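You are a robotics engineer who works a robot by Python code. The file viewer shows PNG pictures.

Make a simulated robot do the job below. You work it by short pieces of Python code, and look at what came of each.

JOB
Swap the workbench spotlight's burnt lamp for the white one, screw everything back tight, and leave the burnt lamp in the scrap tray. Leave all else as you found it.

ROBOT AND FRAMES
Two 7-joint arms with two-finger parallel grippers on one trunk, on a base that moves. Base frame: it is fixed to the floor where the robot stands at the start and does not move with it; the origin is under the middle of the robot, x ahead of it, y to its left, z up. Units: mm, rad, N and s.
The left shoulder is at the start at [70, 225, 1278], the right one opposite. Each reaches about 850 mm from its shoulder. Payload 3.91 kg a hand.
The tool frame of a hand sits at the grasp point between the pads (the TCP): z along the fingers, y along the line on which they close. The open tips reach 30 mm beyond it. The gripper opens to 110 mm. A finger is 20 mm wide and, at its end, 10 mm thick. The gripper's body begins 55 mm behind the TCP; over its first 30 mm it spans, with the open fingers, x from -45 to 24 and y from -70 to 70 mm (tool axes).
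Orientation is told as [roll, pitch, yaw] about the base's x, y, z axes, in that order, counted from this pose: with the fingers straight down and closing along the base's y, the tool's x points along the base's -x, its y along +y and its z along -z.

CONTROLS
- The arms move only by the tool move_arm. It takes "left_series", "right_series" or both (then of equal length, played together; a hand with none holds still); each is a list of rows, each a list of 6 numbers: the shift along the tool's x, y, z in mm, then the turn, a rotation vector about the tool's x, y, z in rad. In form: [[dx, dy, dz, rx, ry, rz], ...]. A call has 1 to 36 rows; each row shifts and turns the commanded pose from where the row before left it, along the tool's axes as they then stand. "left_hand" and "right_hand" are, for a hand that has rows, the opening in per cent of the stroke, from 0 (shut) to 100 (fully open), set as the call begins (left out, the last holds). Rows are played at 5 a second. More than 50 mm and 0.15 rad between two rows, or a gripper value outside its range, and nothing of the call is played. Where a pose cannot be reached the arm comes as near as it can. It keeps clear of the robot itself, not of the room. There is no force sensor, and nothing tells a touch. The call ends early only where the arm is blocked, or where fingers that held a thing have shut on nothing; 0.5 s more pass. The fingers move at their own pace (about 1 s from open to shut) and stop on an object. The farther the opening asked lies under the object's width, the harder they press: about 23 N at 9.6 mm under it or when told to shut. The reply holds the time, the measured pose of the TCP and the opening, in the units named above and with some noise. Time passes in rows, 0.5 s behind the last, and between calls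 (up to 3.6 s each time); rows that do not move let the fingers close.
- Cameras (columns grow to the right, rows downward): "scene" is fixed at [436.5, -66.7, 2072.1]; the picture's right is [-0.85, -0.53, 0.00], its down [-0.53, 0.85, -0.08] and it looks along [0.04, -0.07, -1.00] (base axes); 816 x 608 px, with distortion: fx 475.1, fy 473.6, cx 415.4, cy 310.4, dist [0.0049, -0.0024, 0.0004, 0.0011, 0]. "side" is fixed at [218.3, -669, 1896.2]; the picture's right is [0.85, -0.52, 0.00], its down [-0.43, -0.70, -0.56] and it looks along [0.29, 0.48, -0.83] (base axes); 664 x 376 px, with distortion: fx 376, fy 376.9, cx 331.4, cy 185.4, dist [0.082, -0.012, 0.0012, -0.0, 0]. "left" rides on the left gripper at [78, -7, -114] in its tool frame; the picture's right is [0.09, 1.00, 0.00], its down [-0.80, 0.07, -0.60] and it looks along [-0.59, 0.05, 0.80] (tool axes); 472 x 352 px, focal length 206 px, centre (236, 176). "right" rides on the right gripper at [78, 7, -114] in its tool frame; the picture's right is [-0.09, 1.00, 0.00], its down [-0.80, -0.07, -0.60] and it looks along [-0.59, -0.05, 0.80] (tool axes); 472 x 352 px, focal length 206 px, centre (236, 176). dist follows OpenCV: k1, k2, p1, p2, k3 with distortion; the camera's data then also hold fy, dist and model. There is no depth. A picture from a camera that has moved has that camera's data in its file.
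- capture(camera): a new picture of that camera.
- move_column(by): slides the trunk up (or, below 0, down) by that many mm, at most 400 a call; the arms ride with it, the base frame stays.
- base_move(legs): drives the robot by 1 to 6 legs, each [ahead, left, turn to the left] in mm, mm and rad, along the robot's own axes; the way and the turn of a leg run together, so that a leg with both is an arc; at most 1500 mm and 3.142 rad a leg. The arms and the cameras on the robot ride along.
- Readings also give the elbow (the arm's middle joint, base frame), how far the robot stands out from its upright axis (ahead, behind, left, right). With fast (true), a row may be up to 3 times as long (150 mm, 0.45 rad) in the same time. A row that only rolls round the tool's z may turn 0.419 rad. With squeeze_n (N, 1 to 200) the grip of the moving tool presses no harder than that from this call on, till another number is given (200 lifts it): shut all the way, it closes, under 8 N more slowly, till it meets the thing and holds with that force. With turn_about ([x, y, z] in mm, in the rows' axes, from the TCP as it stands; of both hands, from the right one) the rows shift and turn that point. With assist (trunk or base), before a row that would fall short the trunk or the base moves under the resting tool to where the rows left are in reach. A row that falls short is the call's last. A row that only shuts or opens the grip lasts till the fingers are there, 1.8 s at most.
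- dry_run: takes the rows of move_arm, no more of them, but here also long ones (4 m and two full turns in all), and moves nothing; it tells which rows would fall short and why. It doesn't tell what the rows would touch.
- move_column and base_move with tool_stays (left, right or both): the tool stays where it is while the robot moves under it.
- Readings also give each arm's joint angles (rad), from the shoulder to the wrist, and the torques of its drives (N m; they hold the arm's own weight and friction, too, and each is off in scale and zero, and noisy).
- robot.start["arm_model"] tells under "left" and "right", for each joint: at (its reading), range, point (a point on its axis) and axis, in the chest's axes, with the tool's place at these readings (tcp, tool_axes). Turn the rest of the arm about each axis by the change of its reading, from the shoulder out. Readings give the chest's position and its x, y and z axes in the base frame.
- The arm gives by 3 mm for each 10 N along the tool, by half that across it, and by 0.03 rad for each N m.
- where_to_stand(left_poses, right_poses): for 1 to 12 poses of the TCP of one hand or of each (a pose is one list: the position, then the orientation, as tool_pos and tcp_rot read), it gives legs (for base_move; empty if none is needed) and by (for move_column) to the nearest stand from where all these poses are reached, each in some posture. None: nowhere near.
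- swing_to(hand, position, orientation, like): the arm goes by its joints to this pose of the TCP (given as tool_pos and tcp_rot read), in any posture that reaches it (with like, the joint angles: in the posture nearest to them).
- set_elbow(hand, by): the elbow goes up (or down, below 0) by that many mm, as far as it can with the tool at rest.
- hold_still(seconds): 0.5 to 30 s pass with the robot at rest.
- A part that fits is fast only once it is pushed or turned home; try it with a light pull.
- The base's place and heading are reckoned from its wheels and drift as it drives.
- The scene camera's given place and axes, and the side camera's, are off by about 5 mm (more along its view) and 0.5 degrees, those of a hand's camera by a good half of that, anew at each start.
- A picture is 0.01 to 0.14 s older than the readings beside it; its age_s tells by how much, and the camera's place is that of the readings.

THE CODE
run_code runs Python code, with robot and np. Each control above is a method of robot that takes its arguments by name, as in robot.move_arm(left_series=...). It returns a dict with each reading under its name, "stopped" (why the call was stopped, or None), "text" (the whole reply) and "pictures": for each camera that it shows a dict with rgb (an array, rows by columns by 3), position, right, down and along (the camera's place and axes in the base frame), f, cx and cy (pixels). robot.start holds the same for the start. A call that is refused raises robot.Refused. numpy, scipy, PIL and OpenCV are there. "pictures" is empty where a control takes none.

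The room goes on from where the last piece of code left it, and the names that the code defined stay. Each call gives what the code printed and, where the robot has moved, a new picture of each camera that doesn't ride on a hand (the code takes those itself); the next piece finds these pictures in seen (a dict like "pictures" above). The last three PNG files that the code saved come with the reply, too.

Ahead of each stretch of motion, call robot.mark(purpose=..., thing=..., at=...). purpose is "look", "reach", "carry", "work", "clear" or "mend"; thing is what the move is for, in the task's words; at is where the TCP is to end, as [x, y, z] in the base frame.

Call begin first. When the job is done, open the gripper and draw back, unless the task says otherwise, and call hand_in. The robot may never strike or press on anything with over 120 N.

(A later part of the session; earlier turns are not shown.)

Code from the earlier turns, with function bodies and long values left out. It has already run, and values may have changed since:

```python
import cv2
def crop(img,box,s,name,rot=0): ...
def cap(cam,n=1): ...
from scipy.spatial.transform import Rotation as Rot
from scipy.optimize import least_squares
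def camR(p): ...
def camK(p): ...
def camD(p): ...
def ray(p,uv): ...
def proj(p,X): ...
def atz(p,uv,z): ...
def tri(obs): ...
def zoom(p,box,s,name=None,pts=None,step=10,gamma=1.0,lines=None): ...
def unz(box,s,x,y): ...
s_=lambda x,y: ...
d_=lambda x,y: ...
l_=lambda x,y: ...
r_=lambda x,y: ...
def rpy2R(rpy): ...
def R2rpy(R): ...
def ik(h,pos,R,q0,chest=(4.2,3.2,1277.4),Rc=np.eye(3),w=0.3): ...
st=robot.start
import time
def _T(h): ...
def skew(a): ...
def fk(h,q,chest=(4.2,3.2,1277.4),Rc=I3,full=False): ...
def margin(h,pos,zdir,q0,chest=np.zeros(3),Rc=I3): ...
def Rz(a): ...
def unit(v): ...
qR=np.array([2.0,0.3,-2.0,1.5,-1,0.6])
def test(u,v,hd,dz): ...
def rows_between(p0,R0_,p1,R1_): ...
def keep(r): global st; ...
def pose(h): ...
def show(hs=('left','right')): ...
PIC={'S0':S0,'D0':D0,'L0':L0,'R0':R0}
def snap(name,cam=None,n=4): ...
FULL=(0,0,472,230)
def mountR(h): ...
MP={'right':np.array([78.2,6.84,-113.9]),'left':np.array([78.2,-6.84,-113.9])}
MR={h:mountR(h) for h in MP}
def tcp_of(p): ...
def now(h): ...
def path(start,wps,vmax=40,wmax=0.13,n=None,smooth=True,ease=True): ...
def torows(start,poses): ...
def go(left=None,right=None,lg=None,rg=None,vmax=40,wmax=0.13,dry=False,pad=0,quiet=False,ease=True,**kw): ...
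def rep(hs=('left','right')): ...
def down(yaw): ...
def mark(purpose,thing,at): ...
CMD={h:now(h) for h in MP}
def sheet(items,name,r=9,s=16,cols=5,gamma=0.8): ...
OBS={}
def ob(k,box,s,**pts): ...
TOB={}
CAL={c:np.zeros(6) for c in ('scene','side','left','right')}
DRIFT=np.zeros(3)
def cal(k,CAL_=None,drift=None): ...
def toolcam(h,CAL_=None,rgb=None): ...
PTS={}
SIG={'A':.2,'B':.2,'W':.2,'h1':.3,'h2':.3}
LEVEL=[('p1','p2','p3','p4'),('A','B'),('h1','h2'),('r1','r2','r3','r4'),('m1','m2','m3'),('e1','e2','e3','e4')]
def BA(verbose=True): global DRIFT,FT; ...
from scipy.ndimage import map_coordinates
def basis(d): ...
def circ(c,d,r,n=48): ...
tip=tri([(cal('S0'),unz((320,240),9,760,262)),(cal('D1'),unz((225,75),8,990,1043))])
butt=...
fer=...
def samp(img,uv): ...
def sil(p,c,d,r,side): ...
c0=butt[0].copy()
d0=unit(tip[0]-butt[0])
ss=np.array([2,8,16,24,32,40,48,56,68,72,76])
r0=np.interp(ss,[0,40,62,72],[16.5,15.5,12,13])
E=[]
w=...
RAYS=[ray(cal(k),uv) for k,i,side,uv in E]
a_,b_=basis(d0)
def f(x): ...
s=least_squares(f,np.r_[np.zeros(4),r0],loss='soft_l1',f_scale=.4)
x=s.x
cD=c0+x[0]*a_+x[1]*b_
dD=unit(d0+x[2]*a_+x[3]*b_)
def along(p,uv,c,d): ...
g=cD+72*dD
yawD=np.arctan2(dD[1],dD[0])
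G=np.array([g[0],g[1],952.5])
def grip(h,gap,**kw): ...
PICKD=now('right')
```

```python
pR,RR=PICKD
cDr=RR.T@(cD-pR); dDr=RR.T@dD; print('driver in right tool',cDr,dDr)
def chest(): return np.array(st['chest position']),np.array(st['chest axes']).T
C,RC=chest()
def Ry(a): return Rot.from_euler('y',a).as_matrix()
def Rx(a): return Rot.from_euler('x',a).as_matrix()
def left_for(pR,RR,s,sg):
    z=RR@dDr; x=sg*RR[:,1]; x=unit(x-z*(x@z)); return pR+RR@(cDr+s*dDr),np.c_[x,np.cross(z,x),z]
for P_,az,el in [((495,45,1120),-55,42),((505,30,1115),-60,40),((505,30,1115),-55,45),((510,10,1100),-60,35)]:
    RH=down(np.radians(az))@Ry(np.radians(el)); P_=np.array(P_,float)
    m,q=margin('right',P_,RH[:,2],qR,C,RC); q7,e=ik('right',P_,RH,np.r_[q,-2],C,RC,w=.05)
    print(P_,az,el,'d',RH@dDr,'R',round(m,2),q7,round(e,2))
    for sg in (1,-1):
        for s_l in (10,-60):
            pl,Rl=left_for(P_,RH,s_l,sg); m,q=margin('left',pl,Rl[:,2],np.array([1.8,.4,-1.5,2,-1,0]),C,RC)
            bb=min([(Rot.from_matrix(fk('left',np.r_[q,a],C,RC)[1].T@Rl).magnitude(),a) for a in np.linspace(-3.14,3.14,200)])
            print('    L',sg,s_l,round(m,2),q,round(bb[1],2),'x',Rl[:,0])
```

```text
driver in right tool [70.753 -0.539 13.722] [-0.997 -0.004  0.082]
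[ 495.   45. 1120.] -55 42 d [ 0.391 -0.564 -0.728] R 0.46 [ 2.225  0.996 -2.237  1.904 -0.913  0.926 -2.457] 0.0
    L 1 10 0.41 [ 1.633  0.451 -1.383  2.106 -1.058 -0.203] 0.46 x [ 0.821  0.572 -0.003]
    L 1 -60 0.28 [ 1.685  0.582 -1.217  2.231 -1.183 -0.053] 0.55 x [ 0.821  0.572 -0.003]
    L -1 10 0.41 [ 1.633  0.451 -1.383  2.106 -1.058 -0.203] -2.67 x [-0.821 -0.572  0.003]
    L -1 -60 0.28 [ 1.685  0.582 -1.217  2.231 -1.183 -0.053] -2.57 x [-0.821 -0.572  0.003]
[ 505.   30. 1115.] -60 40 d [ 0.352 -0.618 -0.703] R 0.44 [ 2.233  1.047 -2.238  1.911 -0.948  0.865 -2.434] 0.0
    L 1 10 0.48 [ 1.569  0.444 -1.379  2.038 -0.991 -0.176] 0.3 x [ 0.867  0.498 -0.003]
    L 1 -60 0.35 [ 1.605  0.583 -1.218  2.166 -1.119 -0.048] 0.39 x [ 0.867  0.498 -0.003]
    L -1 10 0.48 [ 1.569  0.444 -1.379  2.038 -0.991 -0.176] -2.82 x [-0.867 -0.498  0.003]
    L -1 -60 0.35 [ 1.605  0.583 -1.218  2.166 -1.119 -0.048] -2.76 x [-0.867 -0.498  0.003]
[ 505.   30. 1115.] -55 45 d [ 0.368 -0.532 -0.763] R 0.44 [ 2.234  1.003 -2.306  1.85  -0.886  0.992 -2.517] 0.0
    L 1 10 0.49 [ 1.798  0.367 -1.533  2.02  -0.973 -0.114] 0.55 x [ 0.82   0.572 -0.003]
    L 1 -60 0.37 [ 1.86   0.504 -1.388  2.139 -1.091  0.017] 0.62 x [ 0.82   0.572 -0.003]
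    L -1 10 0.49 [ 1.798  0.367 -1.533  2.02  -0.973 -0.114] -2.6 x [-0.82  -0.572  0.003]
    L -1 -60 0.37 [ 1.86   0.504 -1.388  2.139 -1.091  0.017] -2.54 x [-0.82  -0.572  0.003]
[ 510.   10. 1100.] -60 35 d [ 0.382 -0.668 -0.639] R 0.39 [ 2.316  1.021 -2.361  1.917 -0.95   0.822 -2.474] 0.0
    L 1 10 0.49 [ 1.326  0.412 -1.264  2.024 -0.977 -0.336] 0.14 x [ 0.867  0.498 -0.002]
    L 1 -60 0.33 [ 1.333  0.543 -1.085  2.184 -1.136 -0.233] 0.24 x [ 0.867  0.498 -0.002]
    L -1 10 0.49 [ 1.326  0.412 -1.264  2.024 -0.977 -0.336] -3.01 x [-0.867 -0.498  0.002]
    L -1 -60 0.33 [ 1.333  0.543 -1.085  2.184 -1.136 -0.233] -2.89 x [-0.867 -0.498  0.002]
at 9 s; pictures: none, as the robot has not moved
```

```python
PH=np.array([505.,30,1115]); RH=down(np.radians(-55))@Ry(np.radians(45))
w=[(G+[0,0,55],down(yawD)),([510,-40,1085],down(np.radians(-61))@Ry(np.radians(20))),(PH,RH)]
if go(right=w,dry=True):
    mark('carry','screwdriver',PH); go(right=w)
    zoom(snap('R6'),FULL,3,'a.png',step=20); snap('S6'); snap('D6'); zoom(snap('L6'),FULL,3,'b.png',step=20)
```

```text
10 rows: every row is in reach
t 11.7 stopped None chest [57.0, 123.1, 1277.4]
right [504.3, 32.5, 1115.3] [0.005, 0.788, -0.952] gap 26.3 q [1.995, 1.072, -1.967, 1.829, -1.136, 0.916, -2.632] tq [14.64, -2.57, 9.59, -1.49, 0.78, 0.88, 0.03]
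   right cam-derived [ 503.89   32.   1115.44] [ 0.003  0.789 -0.955] err [-1.11  2.    0.44] [3.8 0.5 3.6] mrad
at 12 s; pictures: scene, side, a.png, b.png
```

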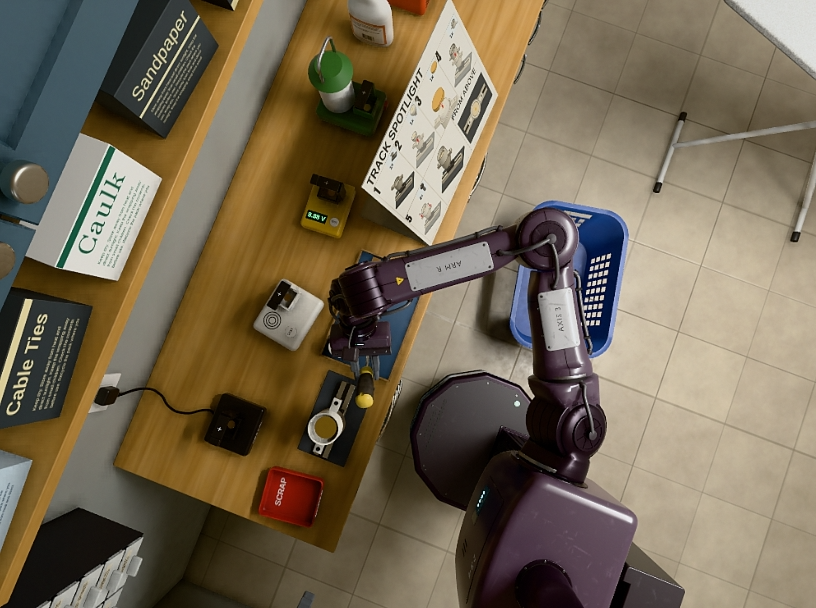

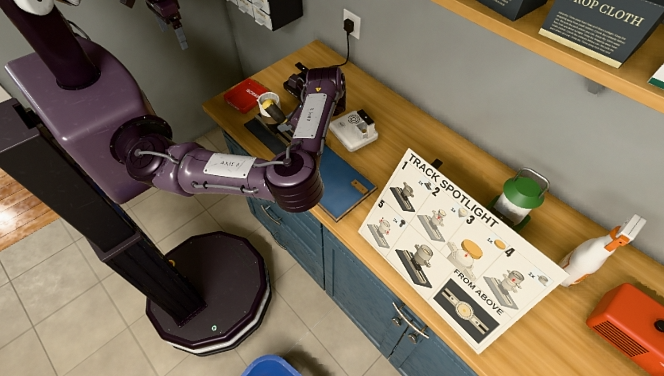

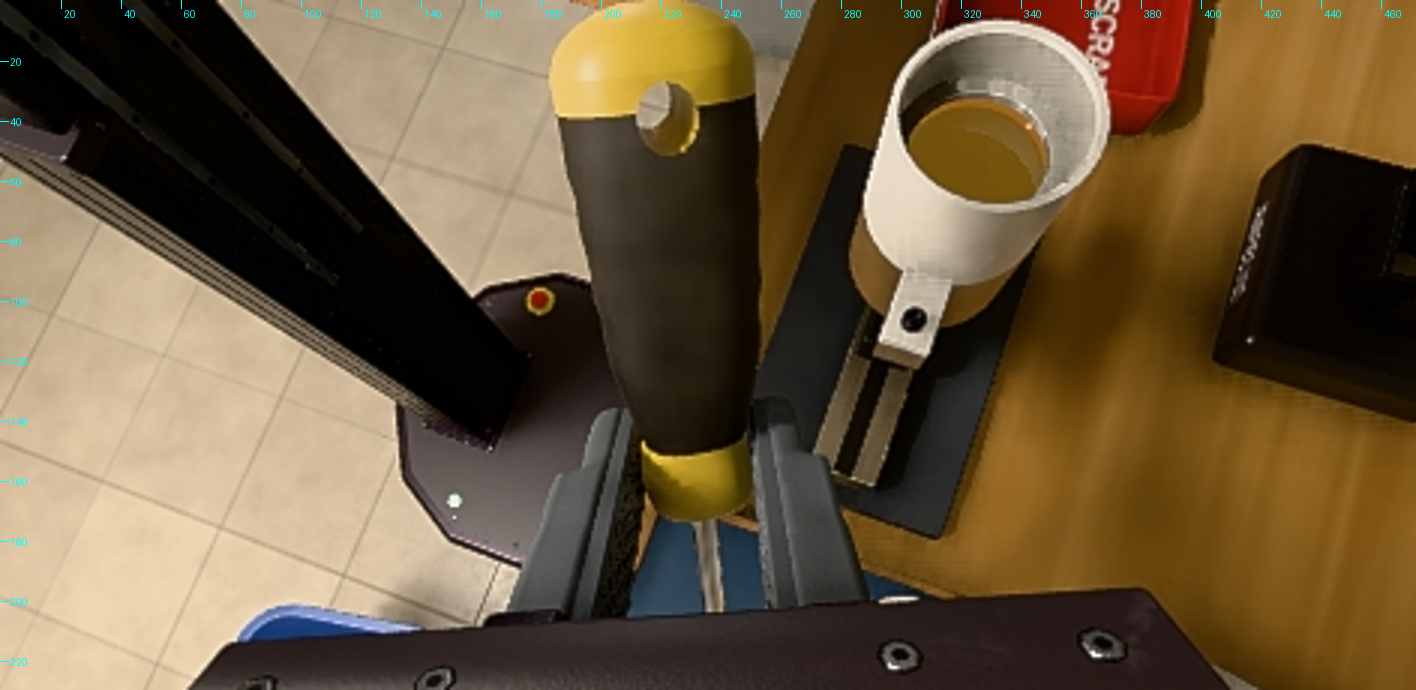

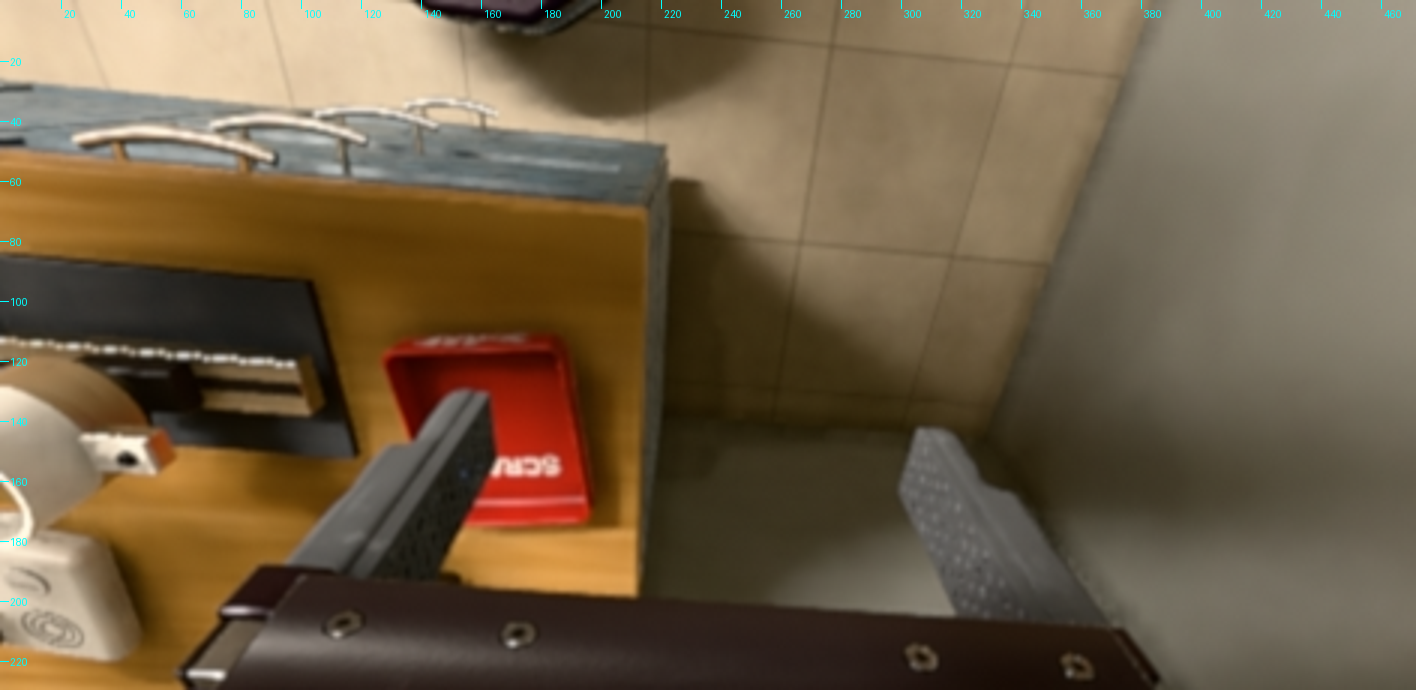

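```python
pR,RR=now('right'); C,RC=chest()
for s_l in (-75,-120):
    pl,Rl=left_for(pR,RR,s_l,1); m,q=margin('left',pl,Rl[:,2],np.array([1.8,.4,-1.5,2,-1,0]),C,RC); ql,e=ik('left',pl,Rl,np.r_[q,.6],C,RC,w=.05)
    print(pl,R2rpy(Rl),m,ql)
    qa=np.array(st['left_joint angles'])
    for t in np.linspace(0,1,11):
        p,R,P,A=fk('left',qa+(ql-qa)*t,C,RC,True); print(round(t,1),p.round(),'z',R[:,2].round(2),'elbow',P[3].round(),'cam',(p+R@MP['left']).round())
print('butt',pR+RR@(cDr-12*dDr),'right cam',pR+RR@MP['right'])
CMD['left']=now('left')
go(left=[left_for(pR,RR,-75,1)],dry=True)
```

```text
[ 441.309  119.929 1213.323] [ 0.7   -0.001 -2.529] 0.3490204340144744 [ 1.882  0.534 -1.355  2.164 -1.119  0.055  0.624]
0.0 [ 346.  492. 1185.] z [ 0.  0. -1.] elbow [  65.  587. 1468.] cam [ 271.  470. 1299.]
0.1 [ 352.  510. 1185.] z [ 0.14 -0.11 -0.98] elbow [  29.  611. 1427.] cam [ 260.  507. 1288.]
0.2 [ 366.  511. 1179.] z [ 0.27 -0.23 -0.94] elbow [  11.  631. 1377.] cam [ 260.  530. 1266.]
0.3 [ 387.  494. 1174.] z [ 0.36 -0.34 -0.87] elbow [  15.  645. 1327.] cam [ 274.  538. 1241.]
0.4 [ 414.  460. 1174.] z [ 0.42 -0.45 -0.79] elbow [  40.  653. 1283.] cam [ 304.  529. 1221.]
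0.5 [ 441.  411. 1183.] z [ 0.44 -0.54 -0.72] elbow [  80.  654. 1253.] cam [ 343.  504. 1211.]
0.6 [ 462.  350. 1197.] z [ 0.43 -0.61 -0.67] elbow [ 132.  648. 1240.] cam [ 385.  464. 1215.]
0.7 [ 471.  284. 1214.] z [ 0.39 -0.65 -0.65] elbow [ 186.  634. 1247.] cam [ 422.  412. 1231.]
0.8 [ 467.  219. 1225.] z [ 0.36 -0.65 -0.66] elbow [ 236.  610. 1272.] cam [ 447.  352. 1254.]
0.9 [ 455.  162. 1226.] z [ 0.35 -0.61 -0.71] elbow [ 276.  578. 1313.] cam [ 460.  290. 1278.]
1.0 [ 441.  120. 1213.] z [ 0.37 -0.53 -0.76] elbow [ 300.  538. 1364.] cam [ 460.  229. 1296.]
[ 424.674  143.68  1247.735] [ 0.7   -0.001 -2.529] 0.30292965545654676 [ 1.943  0.621 -1.275  2.21  -1.167  0.178  0.652]
0.0 [ 346.  492. 1185.] z [ 0.  0. -1.] elbow [  65.  587. 1468.] cam [ 271.  470. 1299.]
0.1 [ 351.  508. 1189.] z [ 0.14 -0.11 -0.98] elbow [  28.  610. 1429.] cam [ 258.  505. 1292.]
0.2 [ 362.  508. 1187.] z [ 0.26 -0.22 -0.94] elbow [   9.  628. 1382.] cam [ 256.  527. 1275.]
0.3 [ 381.  492. 1187.] z [ 0.36 -0.33 -0.87] elbow [  11.  643. 1334.] cam [ 268.  536. 1254.]
0.4 [ 405.  460. 1191.] z [ 0.42 -0.44 -0.79] elbow [  32.  652. 1292.] cam [ 294.  529. 1238.]
0.5 [ 428.  415. 1203.] z [ 0.44 -0.53 -0.72] elbow [  70.  655. 1263.] cam [ 330.  508. 1232.]
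0.6 [ 446.  360. 1220.] z [ 0.43 -0.61 -0.67] elbow [ 118.  652. 1251.] cam [ 370.  474. 1238.]
0.7 [ 453.  299. 1239.] z [ 0.4  -0.65 -0.65] elbow [ 170.  640. 1258.] cam [ 405.  427. 1257.]
0.8 [ 450.  238. 1253.] z [ 0.36 -0.65 -0.66] elbow [ 218.  621. 1284.] cam [ 430.  372. 1282.]
0.9 [ 438.  184. 1256.] z [ 0.35 -0.61 -0.71] elbow [ 255.  593. 1325.] cam [ 443.  312. 1309.]
1.0 [ 425.  144. 1248.] z [ 0.37 -0.53 -0.76] elbow [ 278.  557. 1376.] cam [ 444.  253. 1330.]
butt [ 464.598   86.678 1165.147] right cam [ 524.1   14.8 1251.2]
24 rows: left hand would fall short: row 23, 24 (row 23: joint 2 at its end (1 is at the shoulder); short by 7.0 mm and 0.035 rad; another posture of the arm reaches the last pose; with assist the robot looks for a place from which the rows are in reach)
at 12 s; pictures: scene, side
```

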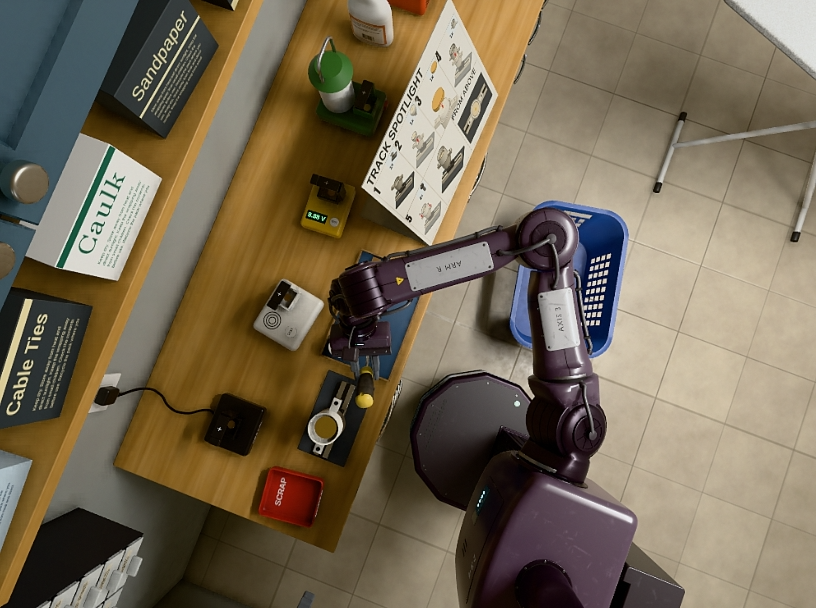

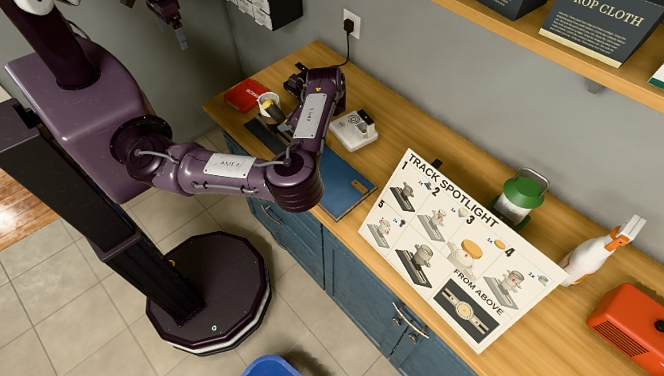

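```python
pl,Rl=left_for(pR,RR,-80,1); ql,e=ik('left',pl,Rl,np.array([1.92,0.5,-1.42,2.164,-1.119,0.1,0.6]),C,RC,w=.05); print(ql,e)
mark('reach','screwdriver',left_for(pR,RR,10,1)[0])
r=keep(robot.swing_to(hand='left',position=pl.tolist(),orientation=R2rpy(Rl).tolist(),like=ql.tolist())); CMD['left']=(pl,Rl); rep()
zoom(snap('R7'),FULL,3,'a.png',step=20); snap('S7'); snap('D7'); snap('L7')
pR,RR=now('right'); cw=pR+RR@cDr; dw=RR@dDr
zoom(PIC['L7'],(100,20,400,215),5,'b.png',step=20,pts=proj(cal('L7'),[cw+s*dw for s in (-12,180)]),lines=[proj(cal('L7'),circ(cw+s*dw,dw,r_)) for s,r_ in ((2,17.6),(74,13.5))])
```

```text
[ 1.923  0.55  -1.381  2.174 -1.093  0.08   0.637] 1.2134407740534234e-06
t 16.6 stopped None chest [57.5, 122.8, 1277.3]
left [440.0, 122.9, 1215.6] [0.703, -0.002, -2.533] gap 110.1 q [1.89, 0.543, -1.337, 2.183, -1.127, 0.063, 0.642] tq [13.21, 1.1, 7.82, -3.66, 0.96, -0.4, 0.03]
right [505.5, 29.9, 1116.2] [0.006, 0.789, -0.95] gap 26.3 q [2.026, 1.07, -2.005, 1.834, -1.114, 0.925, -2.621] tq [14.79, -2.12, 9.2, -1.31, 0.73, 0.89, 0.07]
   left cam-derived [ 438.42  121.56 1217.45] [ 0.704 -0.002 -2.528] err [-1.04 -1.01  0.3 ] [-3.5 -0.9  1.2] mrad
   right cam-derived [ 505.32   31.36 1116.52] [ 0.007  0.789 -0.952] err [0.32 1.36 1.52] [ 5.6 -1.9  2.8] mrad
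at 17 s; pictures: scene, side, a.png, b.png
```

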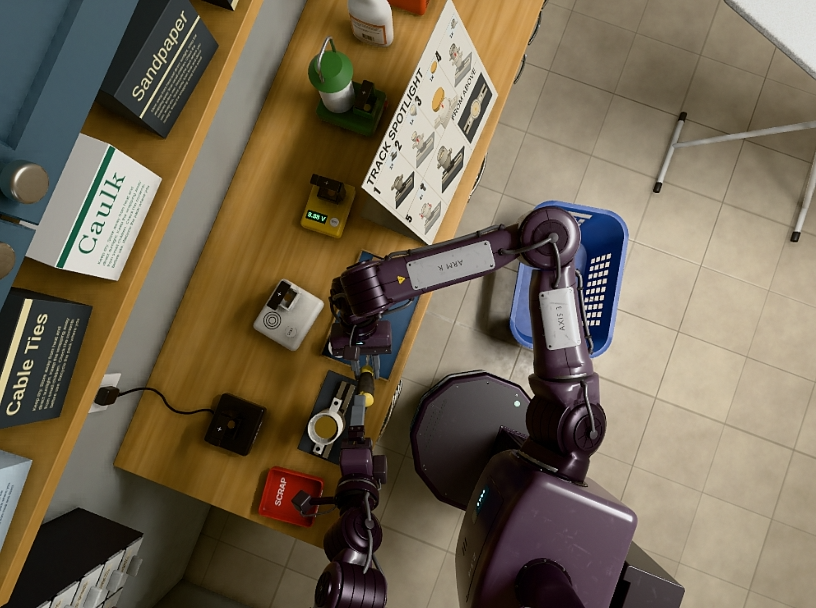

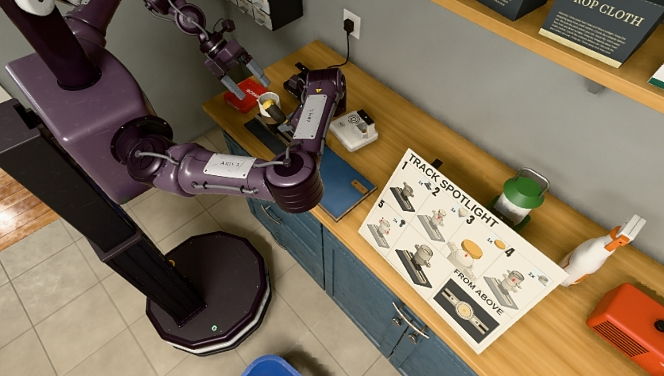

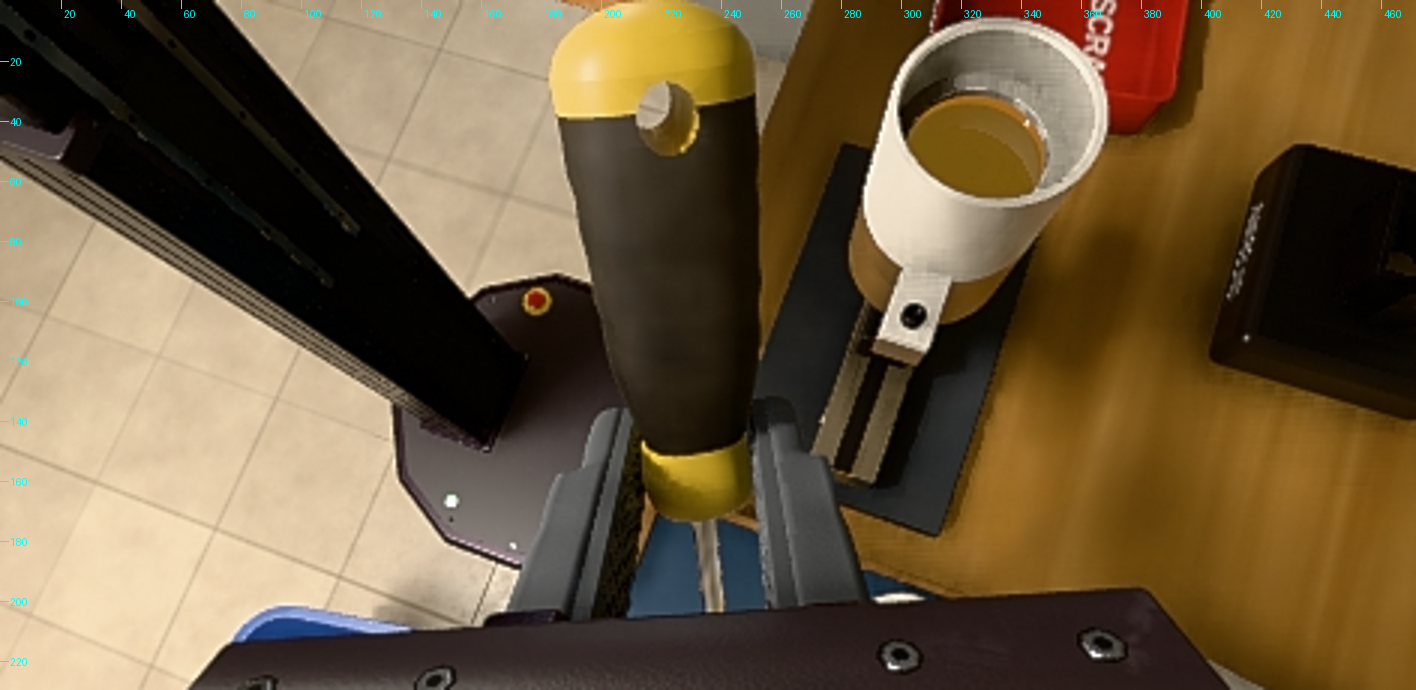

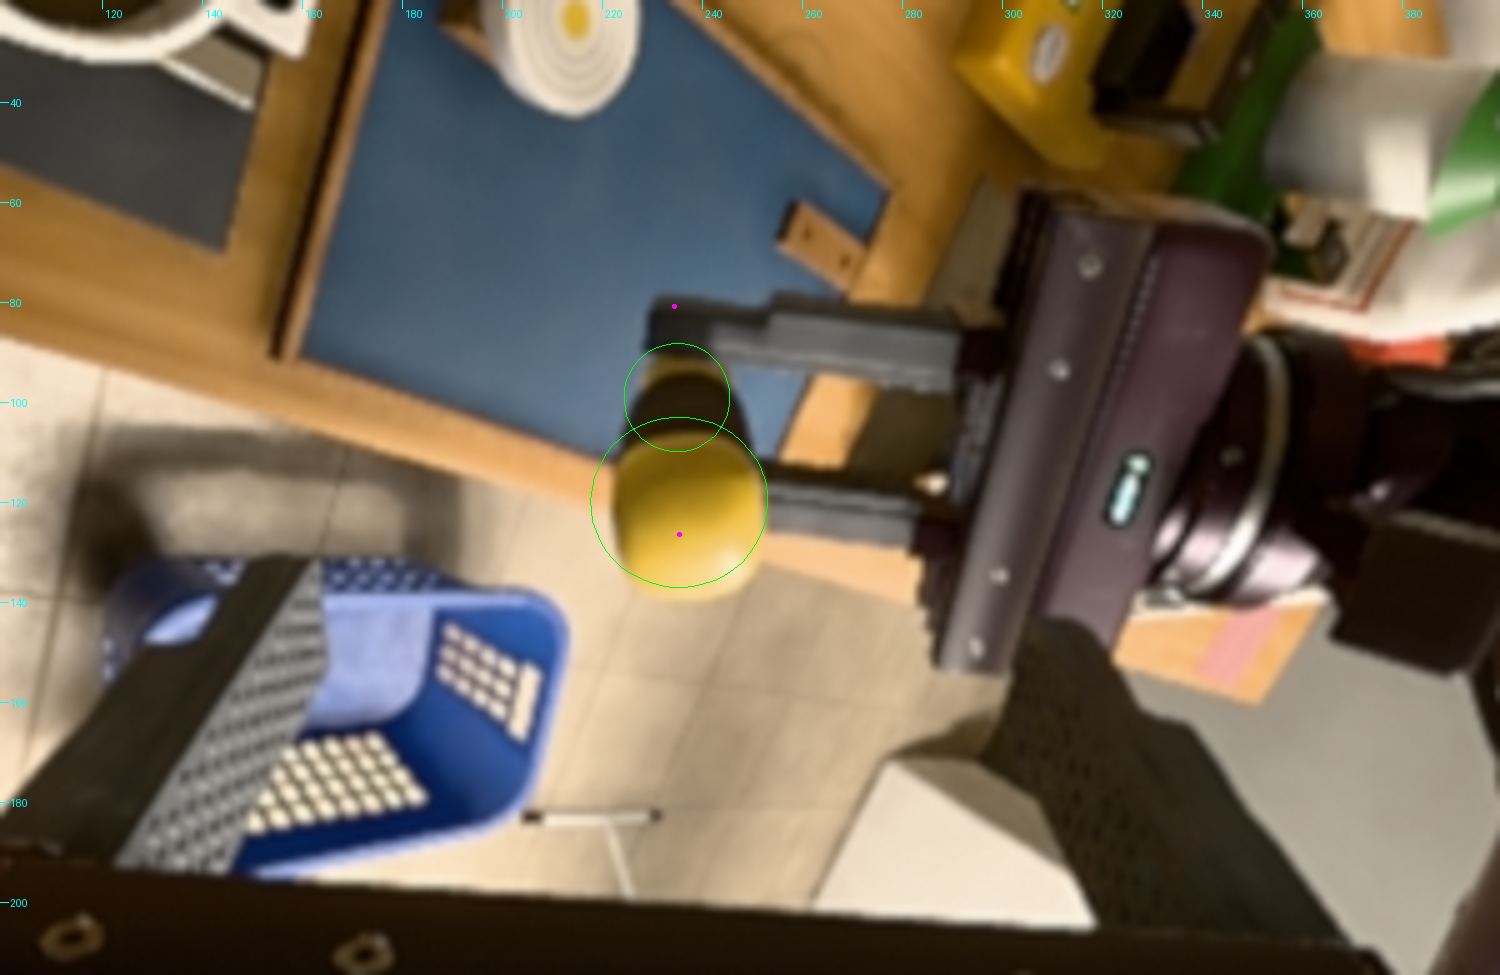

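```python
def predict(k,names=None):
    p=cal(k); o=[]
    for n,X in PTS.items():
        if names and n not in names: continue
        uv=proj(p,X)[0]
        if (X-p['position'])@p['along']>0 and 2<uv[0]<470 and 2<uv[1]<205: o.append((n,k,uv))
    return o
it=predict('R6',['A','e1','e4','p4','p2','r1','r4'])+predict('R7',['A','e1','e4','p4','p2'])+predict('L7')+predict('L6',['B','p2','p3'])
sheet(it,'a.png',cols=6,s=14)
zoom(PIC['L7'],FULL,3,'b.png',step=20)
zoom(PIC['L7'],(205,55,345,160),10,'c.png',gamma=.7)
```

```text
at 17 s; pictures: a.png, b.png, c.png
```

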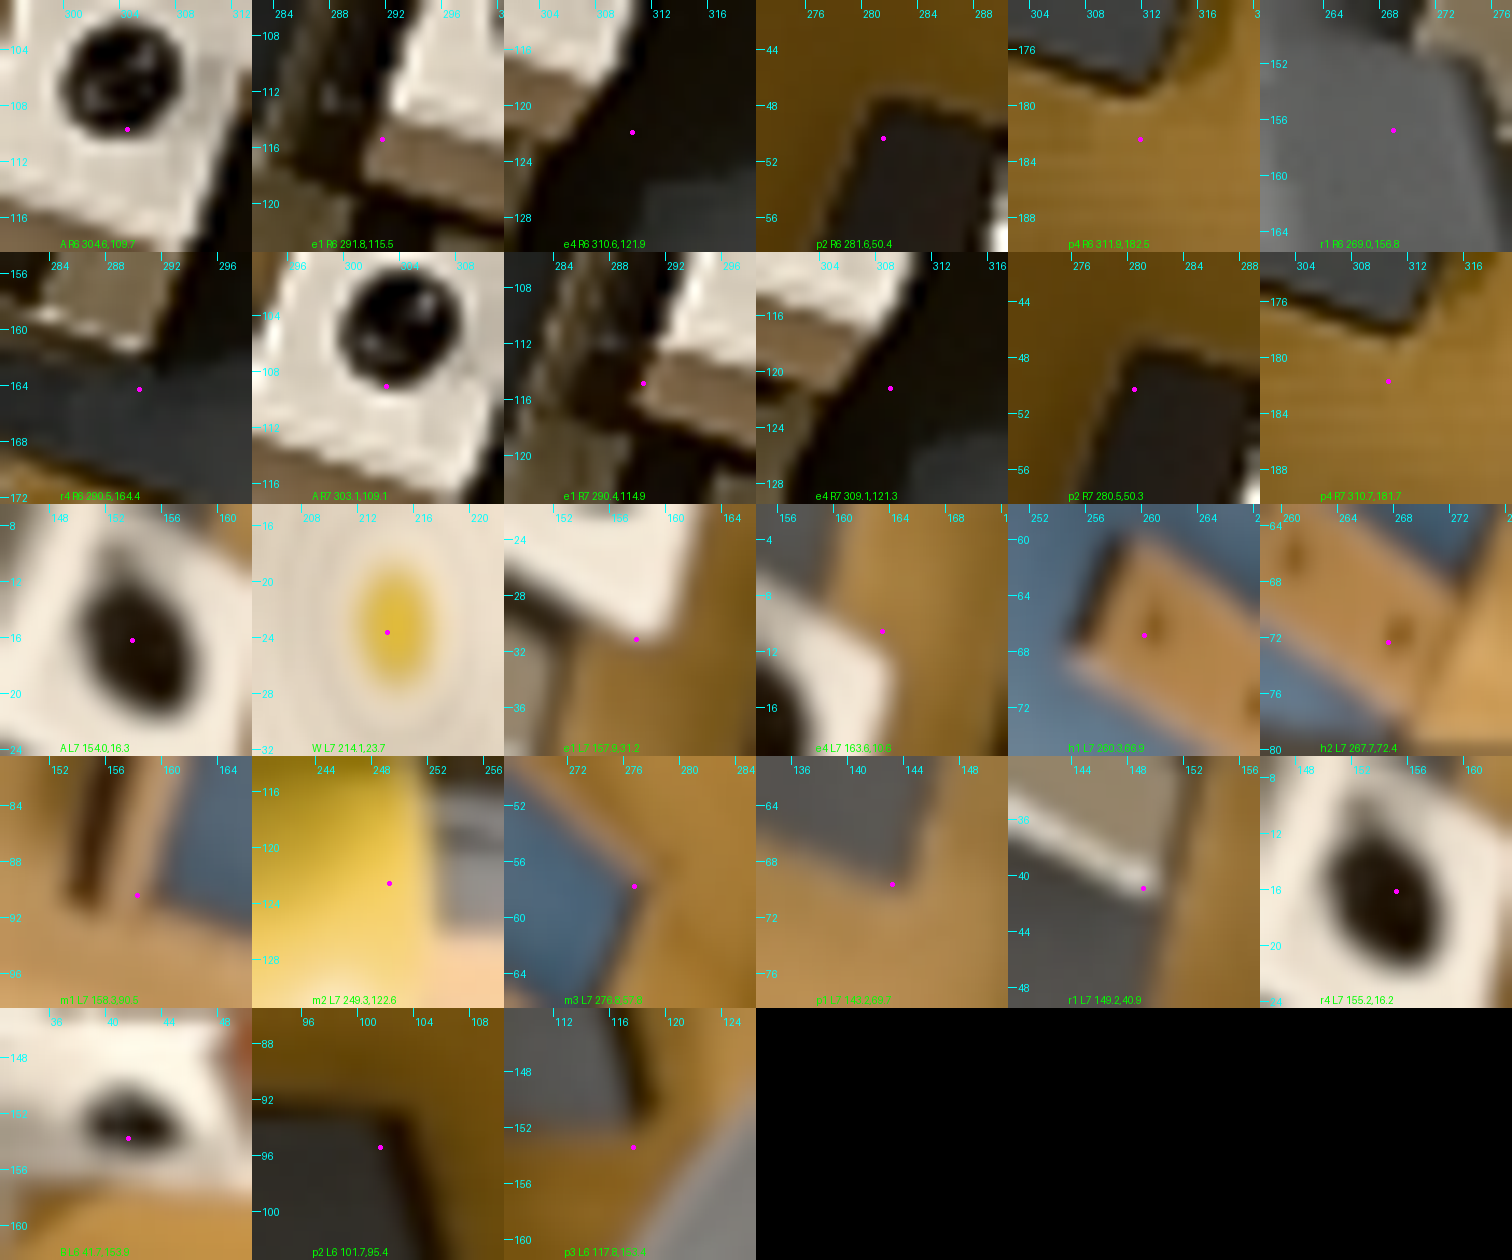

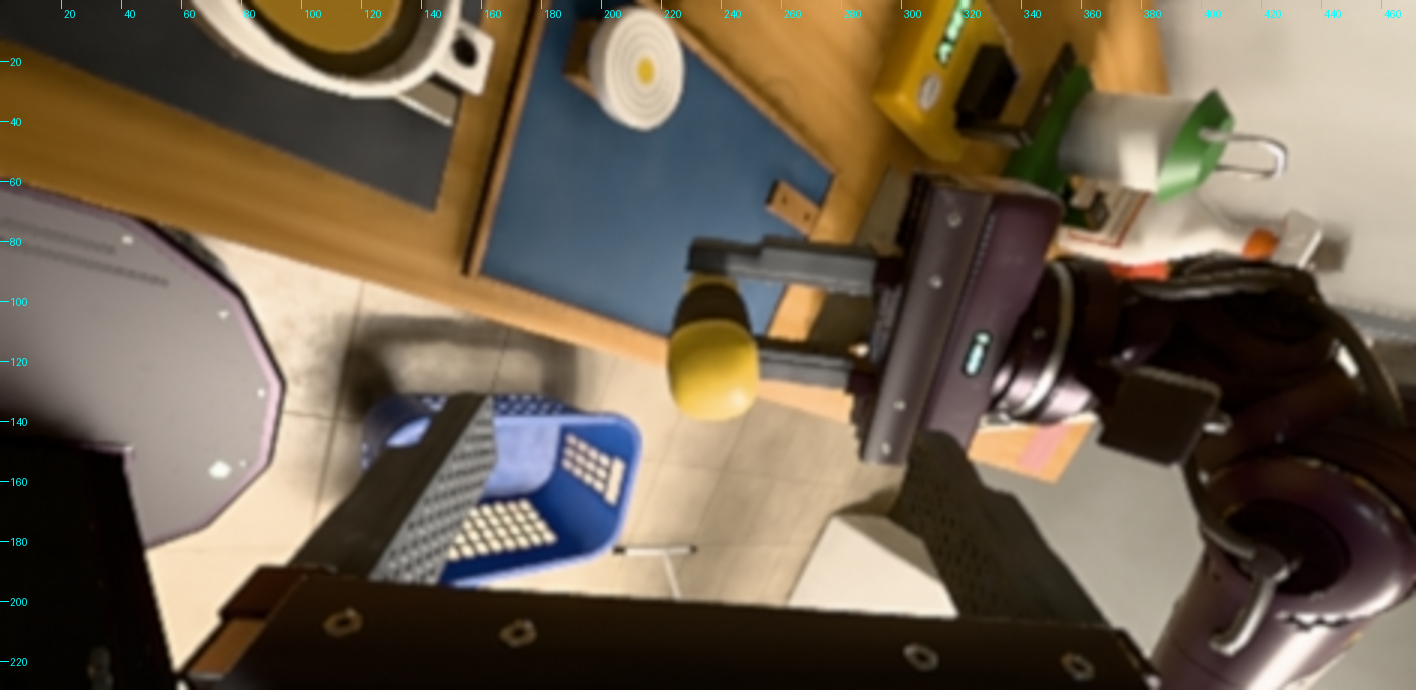

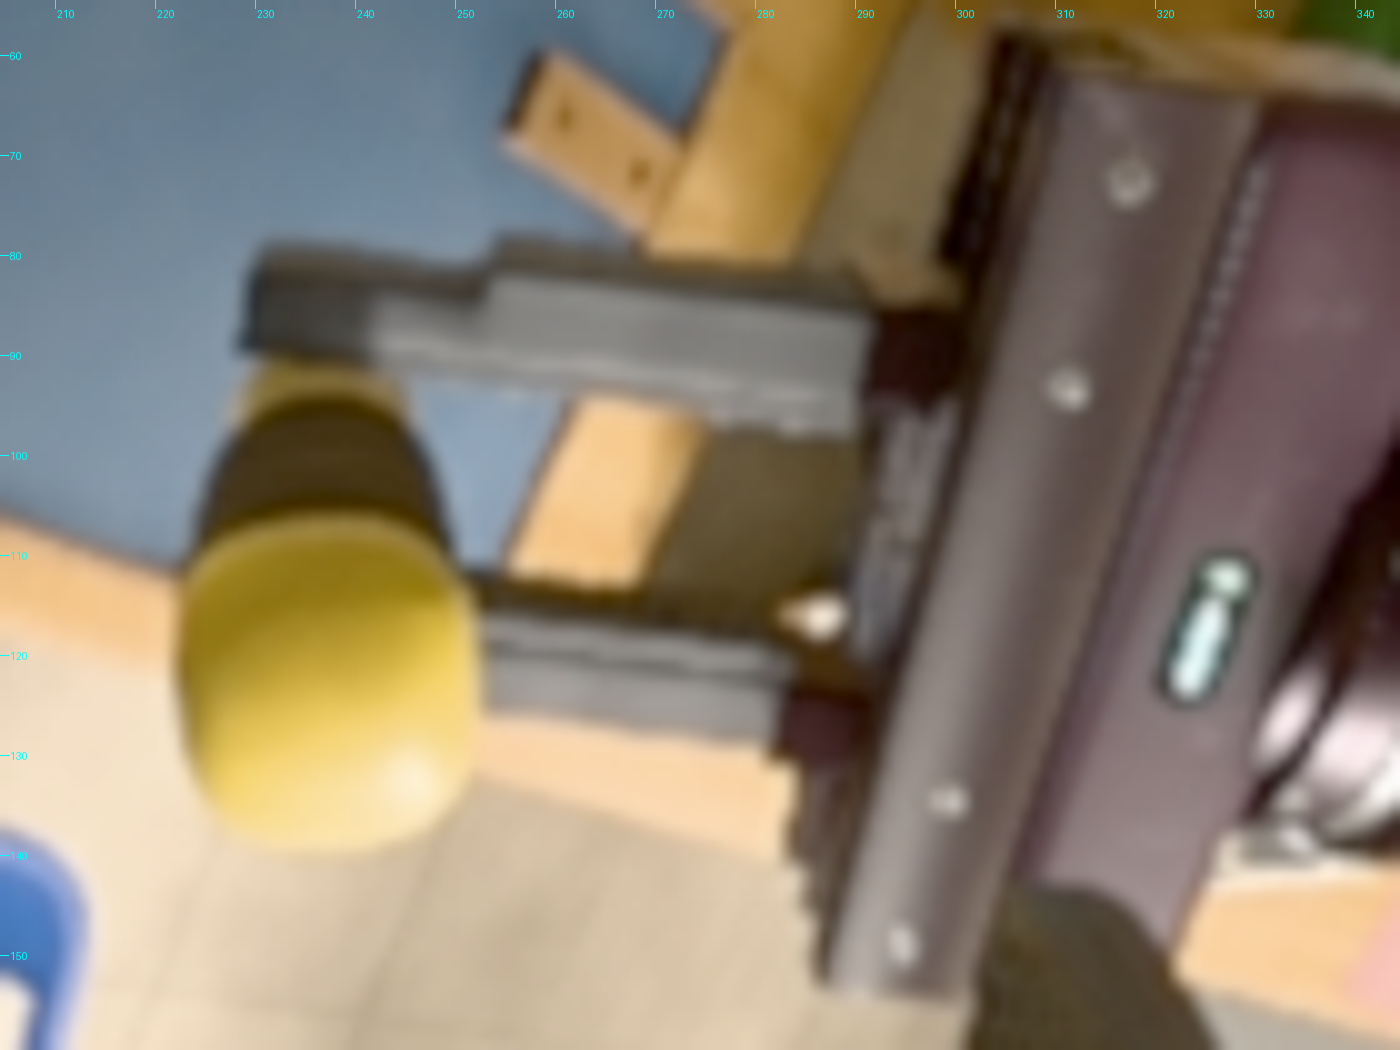

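```python
def obu(k,**pts):
    for n,uv in pts.items(): OBS[(n,k)]=np.array(uv,float)
obu('R6',A=(304.2,106.3),e1=(292.0,113.6),e4=(308.4,118.6),p4=(312.6,178.4),r4=(290.9,161.6))
obu('R7',A=(304.0,105.0),e1=(291.6,112.3),e4=(308.1,117.3),p4=(311.9,177.4))
obu('L7',A=(154.5,16.5),W=(214.8,23.2),e1=(160.0,31.9),e4=(164.6,12.2),h1=(261.0,66.2),h2=(268.5,71.7),m1=(159.0,90.8),m3=(277.6,57.4),p1=(144.3,70.6),r1=(149.8,41.4))
obu('L6',B=(41.7,152.7),p2=(102.4,94.0),p3=(117.8,152.5))
def blob(k,uv,r,dark=True,it=3,ch=None):
    im=(PIC[k] if isinstance(k,str) else k)['rgb'].astype(float); g=im.mean(2) if ch is None else ch(im); uv=np.array(uv,float)
    for _ in range(it):
        t=np.arange(-r,r+.01,.25); U,V=np.meshgrid(t,t); m=U**2+V**2<=r*r; P_=np.c_[U[m],V[m]]+uv; v=samp(g,P_); v=-v if dark else v
        lo,hi=np.percentile(v,15),np.percentile(v,92); w=np.clip((v-lo)/(hi-lo)*2.5-.75,0,1); uv=(P_*w[:,None]).sum(0)/w.sum()
    return uv
BOLT={'right':[unz((0,0),3,*xy) for xy in ((253,692),(435,682),(900,656),(1102,645))],'left':[unz((0,0),3,*xy) for xy in ((343,623),(518,634),(921,657),(1077,667))]}
BOLT7=[unz((205,55),10,*xy) for xy in ((903,947),(946,802),(1068,388),(1129,183))]
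sheet([('b','R5',uv) for uv in BOLT['right']]+[('b','R7',uv) for uv in BOLT['right']]+[('b','L0',uv) for uv in BOLT['left']]+[('b','L7',uv) for uv in BOLT7],'a.png',cols=4,r=10)
PN={}
def cal(k,CAL_=None,drift=None,pn=None):
    p=PIC[k] if isinstance(k,str) else k; c=(CAL_ or CAL)[p['cam']]
    if '_R' not in p: p['_R']=camR(p)
    R=p['_R']; pos=np.array(p['position'],float)
    if isinstance(k,str):
        n=(PN if pn is None else pn).get(k)
        if n is not None: pos=pos+n[:3]; R=R@cv2.Rodrigues(n[3:]*1e-3)[0].T
    pos=pos+R.T@c[:3]; R=cv2.Rodrigues(c[3:].copy())[0]@R
    if isinstance(k,str) and k in('L0','R0'):
        d=DRIFT if drift is None else drift; Q=cv2.Rodrigues(np.array([0,0,d[2]]))[0]; pos=Q@pos+[d[0],d[1],0]; R=R@Q.T
    q=dict(p); q.update(position=pos,right=R[0],down=R[1],along=R[2],cx=p['cx']-.5,cy=p['cy']-.5); q.pop('_R'); return q
def tcpk(k,pn=None):
    p=PIC[k]; h=p['cam']; R=camR(p); pos=np.array(p['position'],float); n=(PN if pn is None else pn).get(k)
    if n is not None: pos=pos+n[:3]; R=R@cv2.Rodrigues(n[3:]*1e-3)[0].T
    Rt=R.T@MR[h]; return pos-Rt@MP[h],Rt
def BA(verbose=True,sp=.6,sr=2.):
    global DRIFT,FT,BO
    names=sorted({n for n,k in OBS if sum(1 for a,b in OBS if a==n)>=2}); pics=sorted({k for n,k in OBS}); cams=list(CAL); hp=[k for k in pics if k[0] in 'LR']
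    X0=np.array([tri([(cal(k),uv) for (a,k),uv in OBS.items() if a==n])[0] for n in names]); o=34+6*len(hp)
    idx={k:[(names.index(n),uv,SIG.get(n,.5)) for (n,kk),uv in OBS.items() if kk==k and n in names] for k in pics}
    def f(x,det=False):
        C={c:x[6*i:6*i+6]*np.r_[1,1,1,1e-3,1e-3,1e-3] for i,c in enumerate(cams)}; d=x[24:27]*[1,1,1e-3]; ft=x[27:30]; bo=x[30:34]; pn={k:x[34+6*i:40+6*i] for i,k in enumerate(hp)}; X=x[o:].reshape(-1,3); r=[];D={}
        for k in pics:
            if not idx[k]: continue
            e=proj(cal(k,C,d,pn),X[[i for i,_,_ in idx[k]]])-np.array([uv for _,uv,_ in idx[k]]); r.append((e/np.array([s for _,_,s in idx[k]])[:,None]).ravel())
            if det: D[k]={names[i]:tuple(ee.round(1).tolist()) for (i,_,_),ee in zip(idx[k],e) if abs(ee).max()>.55}
        tc={h:toolcam(h,C) for h in MP}
        for (h,sx,sy),uv in TOB.items():
            e=proj(tc[h],[sx*(10+ft[0]),sy*(55+ft[1]),30+ft[2]])[0]-uv; r.append(e/.5)
        Bp=np.array([[bo[0],y,bo[3]] for y in (-bo[2],-bo[1],bo[1],bo[2])])
        for h in MP: e=proj(tc[h],Bp)-BOLT[h]; r.append(e.ravel()/.3); D['bolt',h]=e.round(1).ravel()
        tp,tR=tcpk('R7',pn); e=proj(cal('L7',C,d,pn),Bp@tR.T+tp)-BOLT7; r.append(e.ravel()/.3); D['bolt7']=e.round(1).ravel()
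        r+= [x[:12]/np.tile([6,6,10,9,9,9],2),x[12:24]/np.tile([2.5,2.5,6,5,5,5],2),x[24:27]/[4,4,6],ft/[.7,.3,1],x[34:o]/np.tile([sp]*3+[sr]*3,len(hp))]
        for L in LEVEL:
            z=X[[names.index(n) for n in L if n in names],2]; r.append((z-z.mean())/.3)
        return D if det else np.concatenate(r)
    s=least_squares(f,np.r_[np.zeros(30),24,25,46,-62,np.zeros(6*len(hp)),X0.ravel()],loss='soft_l1',f_scale=2,max_nfev=15); x=s.x
    for i,c in enumerate(cams): CAL[c]=x[6*i:6*i+6]*np.r_[1,1,1,1e-3,1e-3,1e-3]
    DRIFT=x[24:27]*[1,1,1e-3]; FT=x[27:30]; BO=x[30:34]; sd=np.sqrt(np.diag(np.linalg.inv(s.jac.T@s.jac)))
    for i,n in enumerate(names): PTS[n]=x[o+3*i:o+3+3*i]
    for i,k in enumerate(hp): PN[k]=x[34+6*i:40+6*i]
    print('cost',s.cost,len(s.fun)-len(x))
    for i,c in enumerate(cams): print(c,x[6*i:6*i+6].round(1),'+-',sd[6*i:6*i+6].round(1))
    print('drift',x[24:27],'ft',FT,'bolts',BO)
    for i,n in enumerate(names): print(n,PTS[n].round(1),sd[o+3*i:o+3+3*i].round(1))
    if verbose:
        for k,v in f(x,True).items(): print(k,v,PN[k].round(1) if k in PN else '')
t0=time.time(); BA(); print(time.time()-t0)
```

```text
cost 136.70928676878975 173
scene [-4.3  3.  -0.7  3.5  5.   0.2] +- [4.6 4.3 3.9 3.9 4.1 2.8]
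side [-0.5  1.1 -0.2  1.3  0.6  0. ] +- [4.8 5.  6.  4.2 4.  3.2]
left [ 0.2 -0.  -2.9  0.  -2.4 -0.4] +- [0.2 0.5 0.8 2.1 1.5 1.1]
right [ 2.7 -0.6  7.4  0.9 -0.1  1.1] +- [0.2 0.5 0.8 2.1 1.5 1.3]
drift [0.141 0.37  0.358] ft [-0.149  0.195 -0.728] bolts [ 23.638  24.817  45.238 -63.847]
A [ 521.6  137.7 1033.5] [0.5 0.5 0.8]
B [ 502.3  239.1 1033. ] [0.5 0.5 0.9]
W [591.2  37.1 973.3] [0.8 0.7 1.2]
e1 [ 513.6  126.2 1030.5] [0.5 0.5 0.9]
e3 [ 510.6  251.1 1029.6] [0.8 0.8 1.1]
e4 [ 532.4  129.9 1031.4] [0.6 0.5 0.9]
h1 [ 628.3 -144.5  929.4] [1.1 1.4 1.5]
h2 [ 634.5 -176.5  929.5] [1.2 1.6 1.5]
m1 [457.4  43.7 924.1] [0.9 1.1 1.6]
m2 [ 510.5 -218.5  924.5] [1.2 1.9 1.6]
m3 [ 677.5 -183.3  924.6] [1.5 1.7 1.6]
p1 [473.4  79.8 921.3] [0.7 0.7 1.2]
p2 [435.4 274.7 921.1] [0.7 0.6 1.2]
p3 [551.7 296.7 921.3] [1.  0.8 1.2]
p4 [588.5 103.  921.9] [0.9 0.8 1.2]
r1 [512.8  97.  940.7] [0.7 0.7 1.5]
r2 [477.7 273.1 941.1] [1.1 1.  1.5]
r4 [545.5 104.1 940.9] [0.8 0.7 1.5]
D1 {'h2': (0.4, 0.7), 'm2': (-0.2, 0.6), 'm3': (0.5, 0.6)} 
L0 {'p1': (-0.4, -0.8), 'h2': (0.6, -0.5)} [-0.   0.5 -0.6  0.8  0.4  0.3]
L1 {} [-0.3  0.7 -0.7  0.5  0.4  0.1]
L6 {} [ 0.8  0.8  0.   0.3 -0.3  0.5]
L7 {'e1': (-0.7, -0.2), 'e4': (-0.2, 0.7), 'p1': (-0.4, -0.9)} [ 0.4 -0.4 -0.2 -0.3 -0.1  0.2]
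R0 {'p2': (-0.7, -0.9), 'p4': (0.6, -0.5)} [ 0.1 -0.2 -0.1 -0.2  0.  -0. ]
R1 {'p1': (-0.1, -0.6), 'p3': (-0.8, -0.3), 'r2': (-0.2, -0.8), 'r4': (0.2, -0.7), 'e1': (-0.7, 0.3), 'e4': (-0.2, -0.6)} [ 0.7 -0.2  0.3 -0.3 -0.4  0.5]
R2 {'r1': (-0.7, -0.1), 'p4': (0.1, -0.7), 'e1': (0.0, 0.7), 'e4': (-0.7, -0.1)} [-0.5  0.2 -0.3 -0.2  0.1  0.4]
R6 {'e1': (-0.4, -0.6), 'e4': (0.7, -0.5), 'p4': (-0.3, 1.4), 'r4': (-0.4, 1.0)} [ 0.2 -1.  -0.3 -0.5 -0.1 -0.1]
R7 {'e4': (0.9, -0.3), 'p4': (0.1, 1.3)} [-0.8 -2.3  0.  -0.7 -0.  -0.1]
S0 {'p1': (-0.8, -0.6), 'p3': (0.7, -0.2), 'p4': (0.1, 1.0), 'r1': (-0.3, -0.6), 'h1': (-0.9, 0.2), 'h2': (-0.9, 0.5), 'm1': (0.0, -1.0), 'm2': (-1.3, -0.2), 'm3': (-1.2, 0.7)} 
('bolt', 'right') [ 0.3  0.2 -0.1  0.1 -0.1 -0.2 -0.  -0.4] 
('bolt', 'left') [-0.2  0.1 -0.4 -0.1 -0.3  0.2  0.3  0. ] 
bolt7 [-0.  -0.7 -0.  -0.5  0.2 -0.2  0.2  0.1] 
3.7462143898010254
at 17 s; pictures: a.png
```

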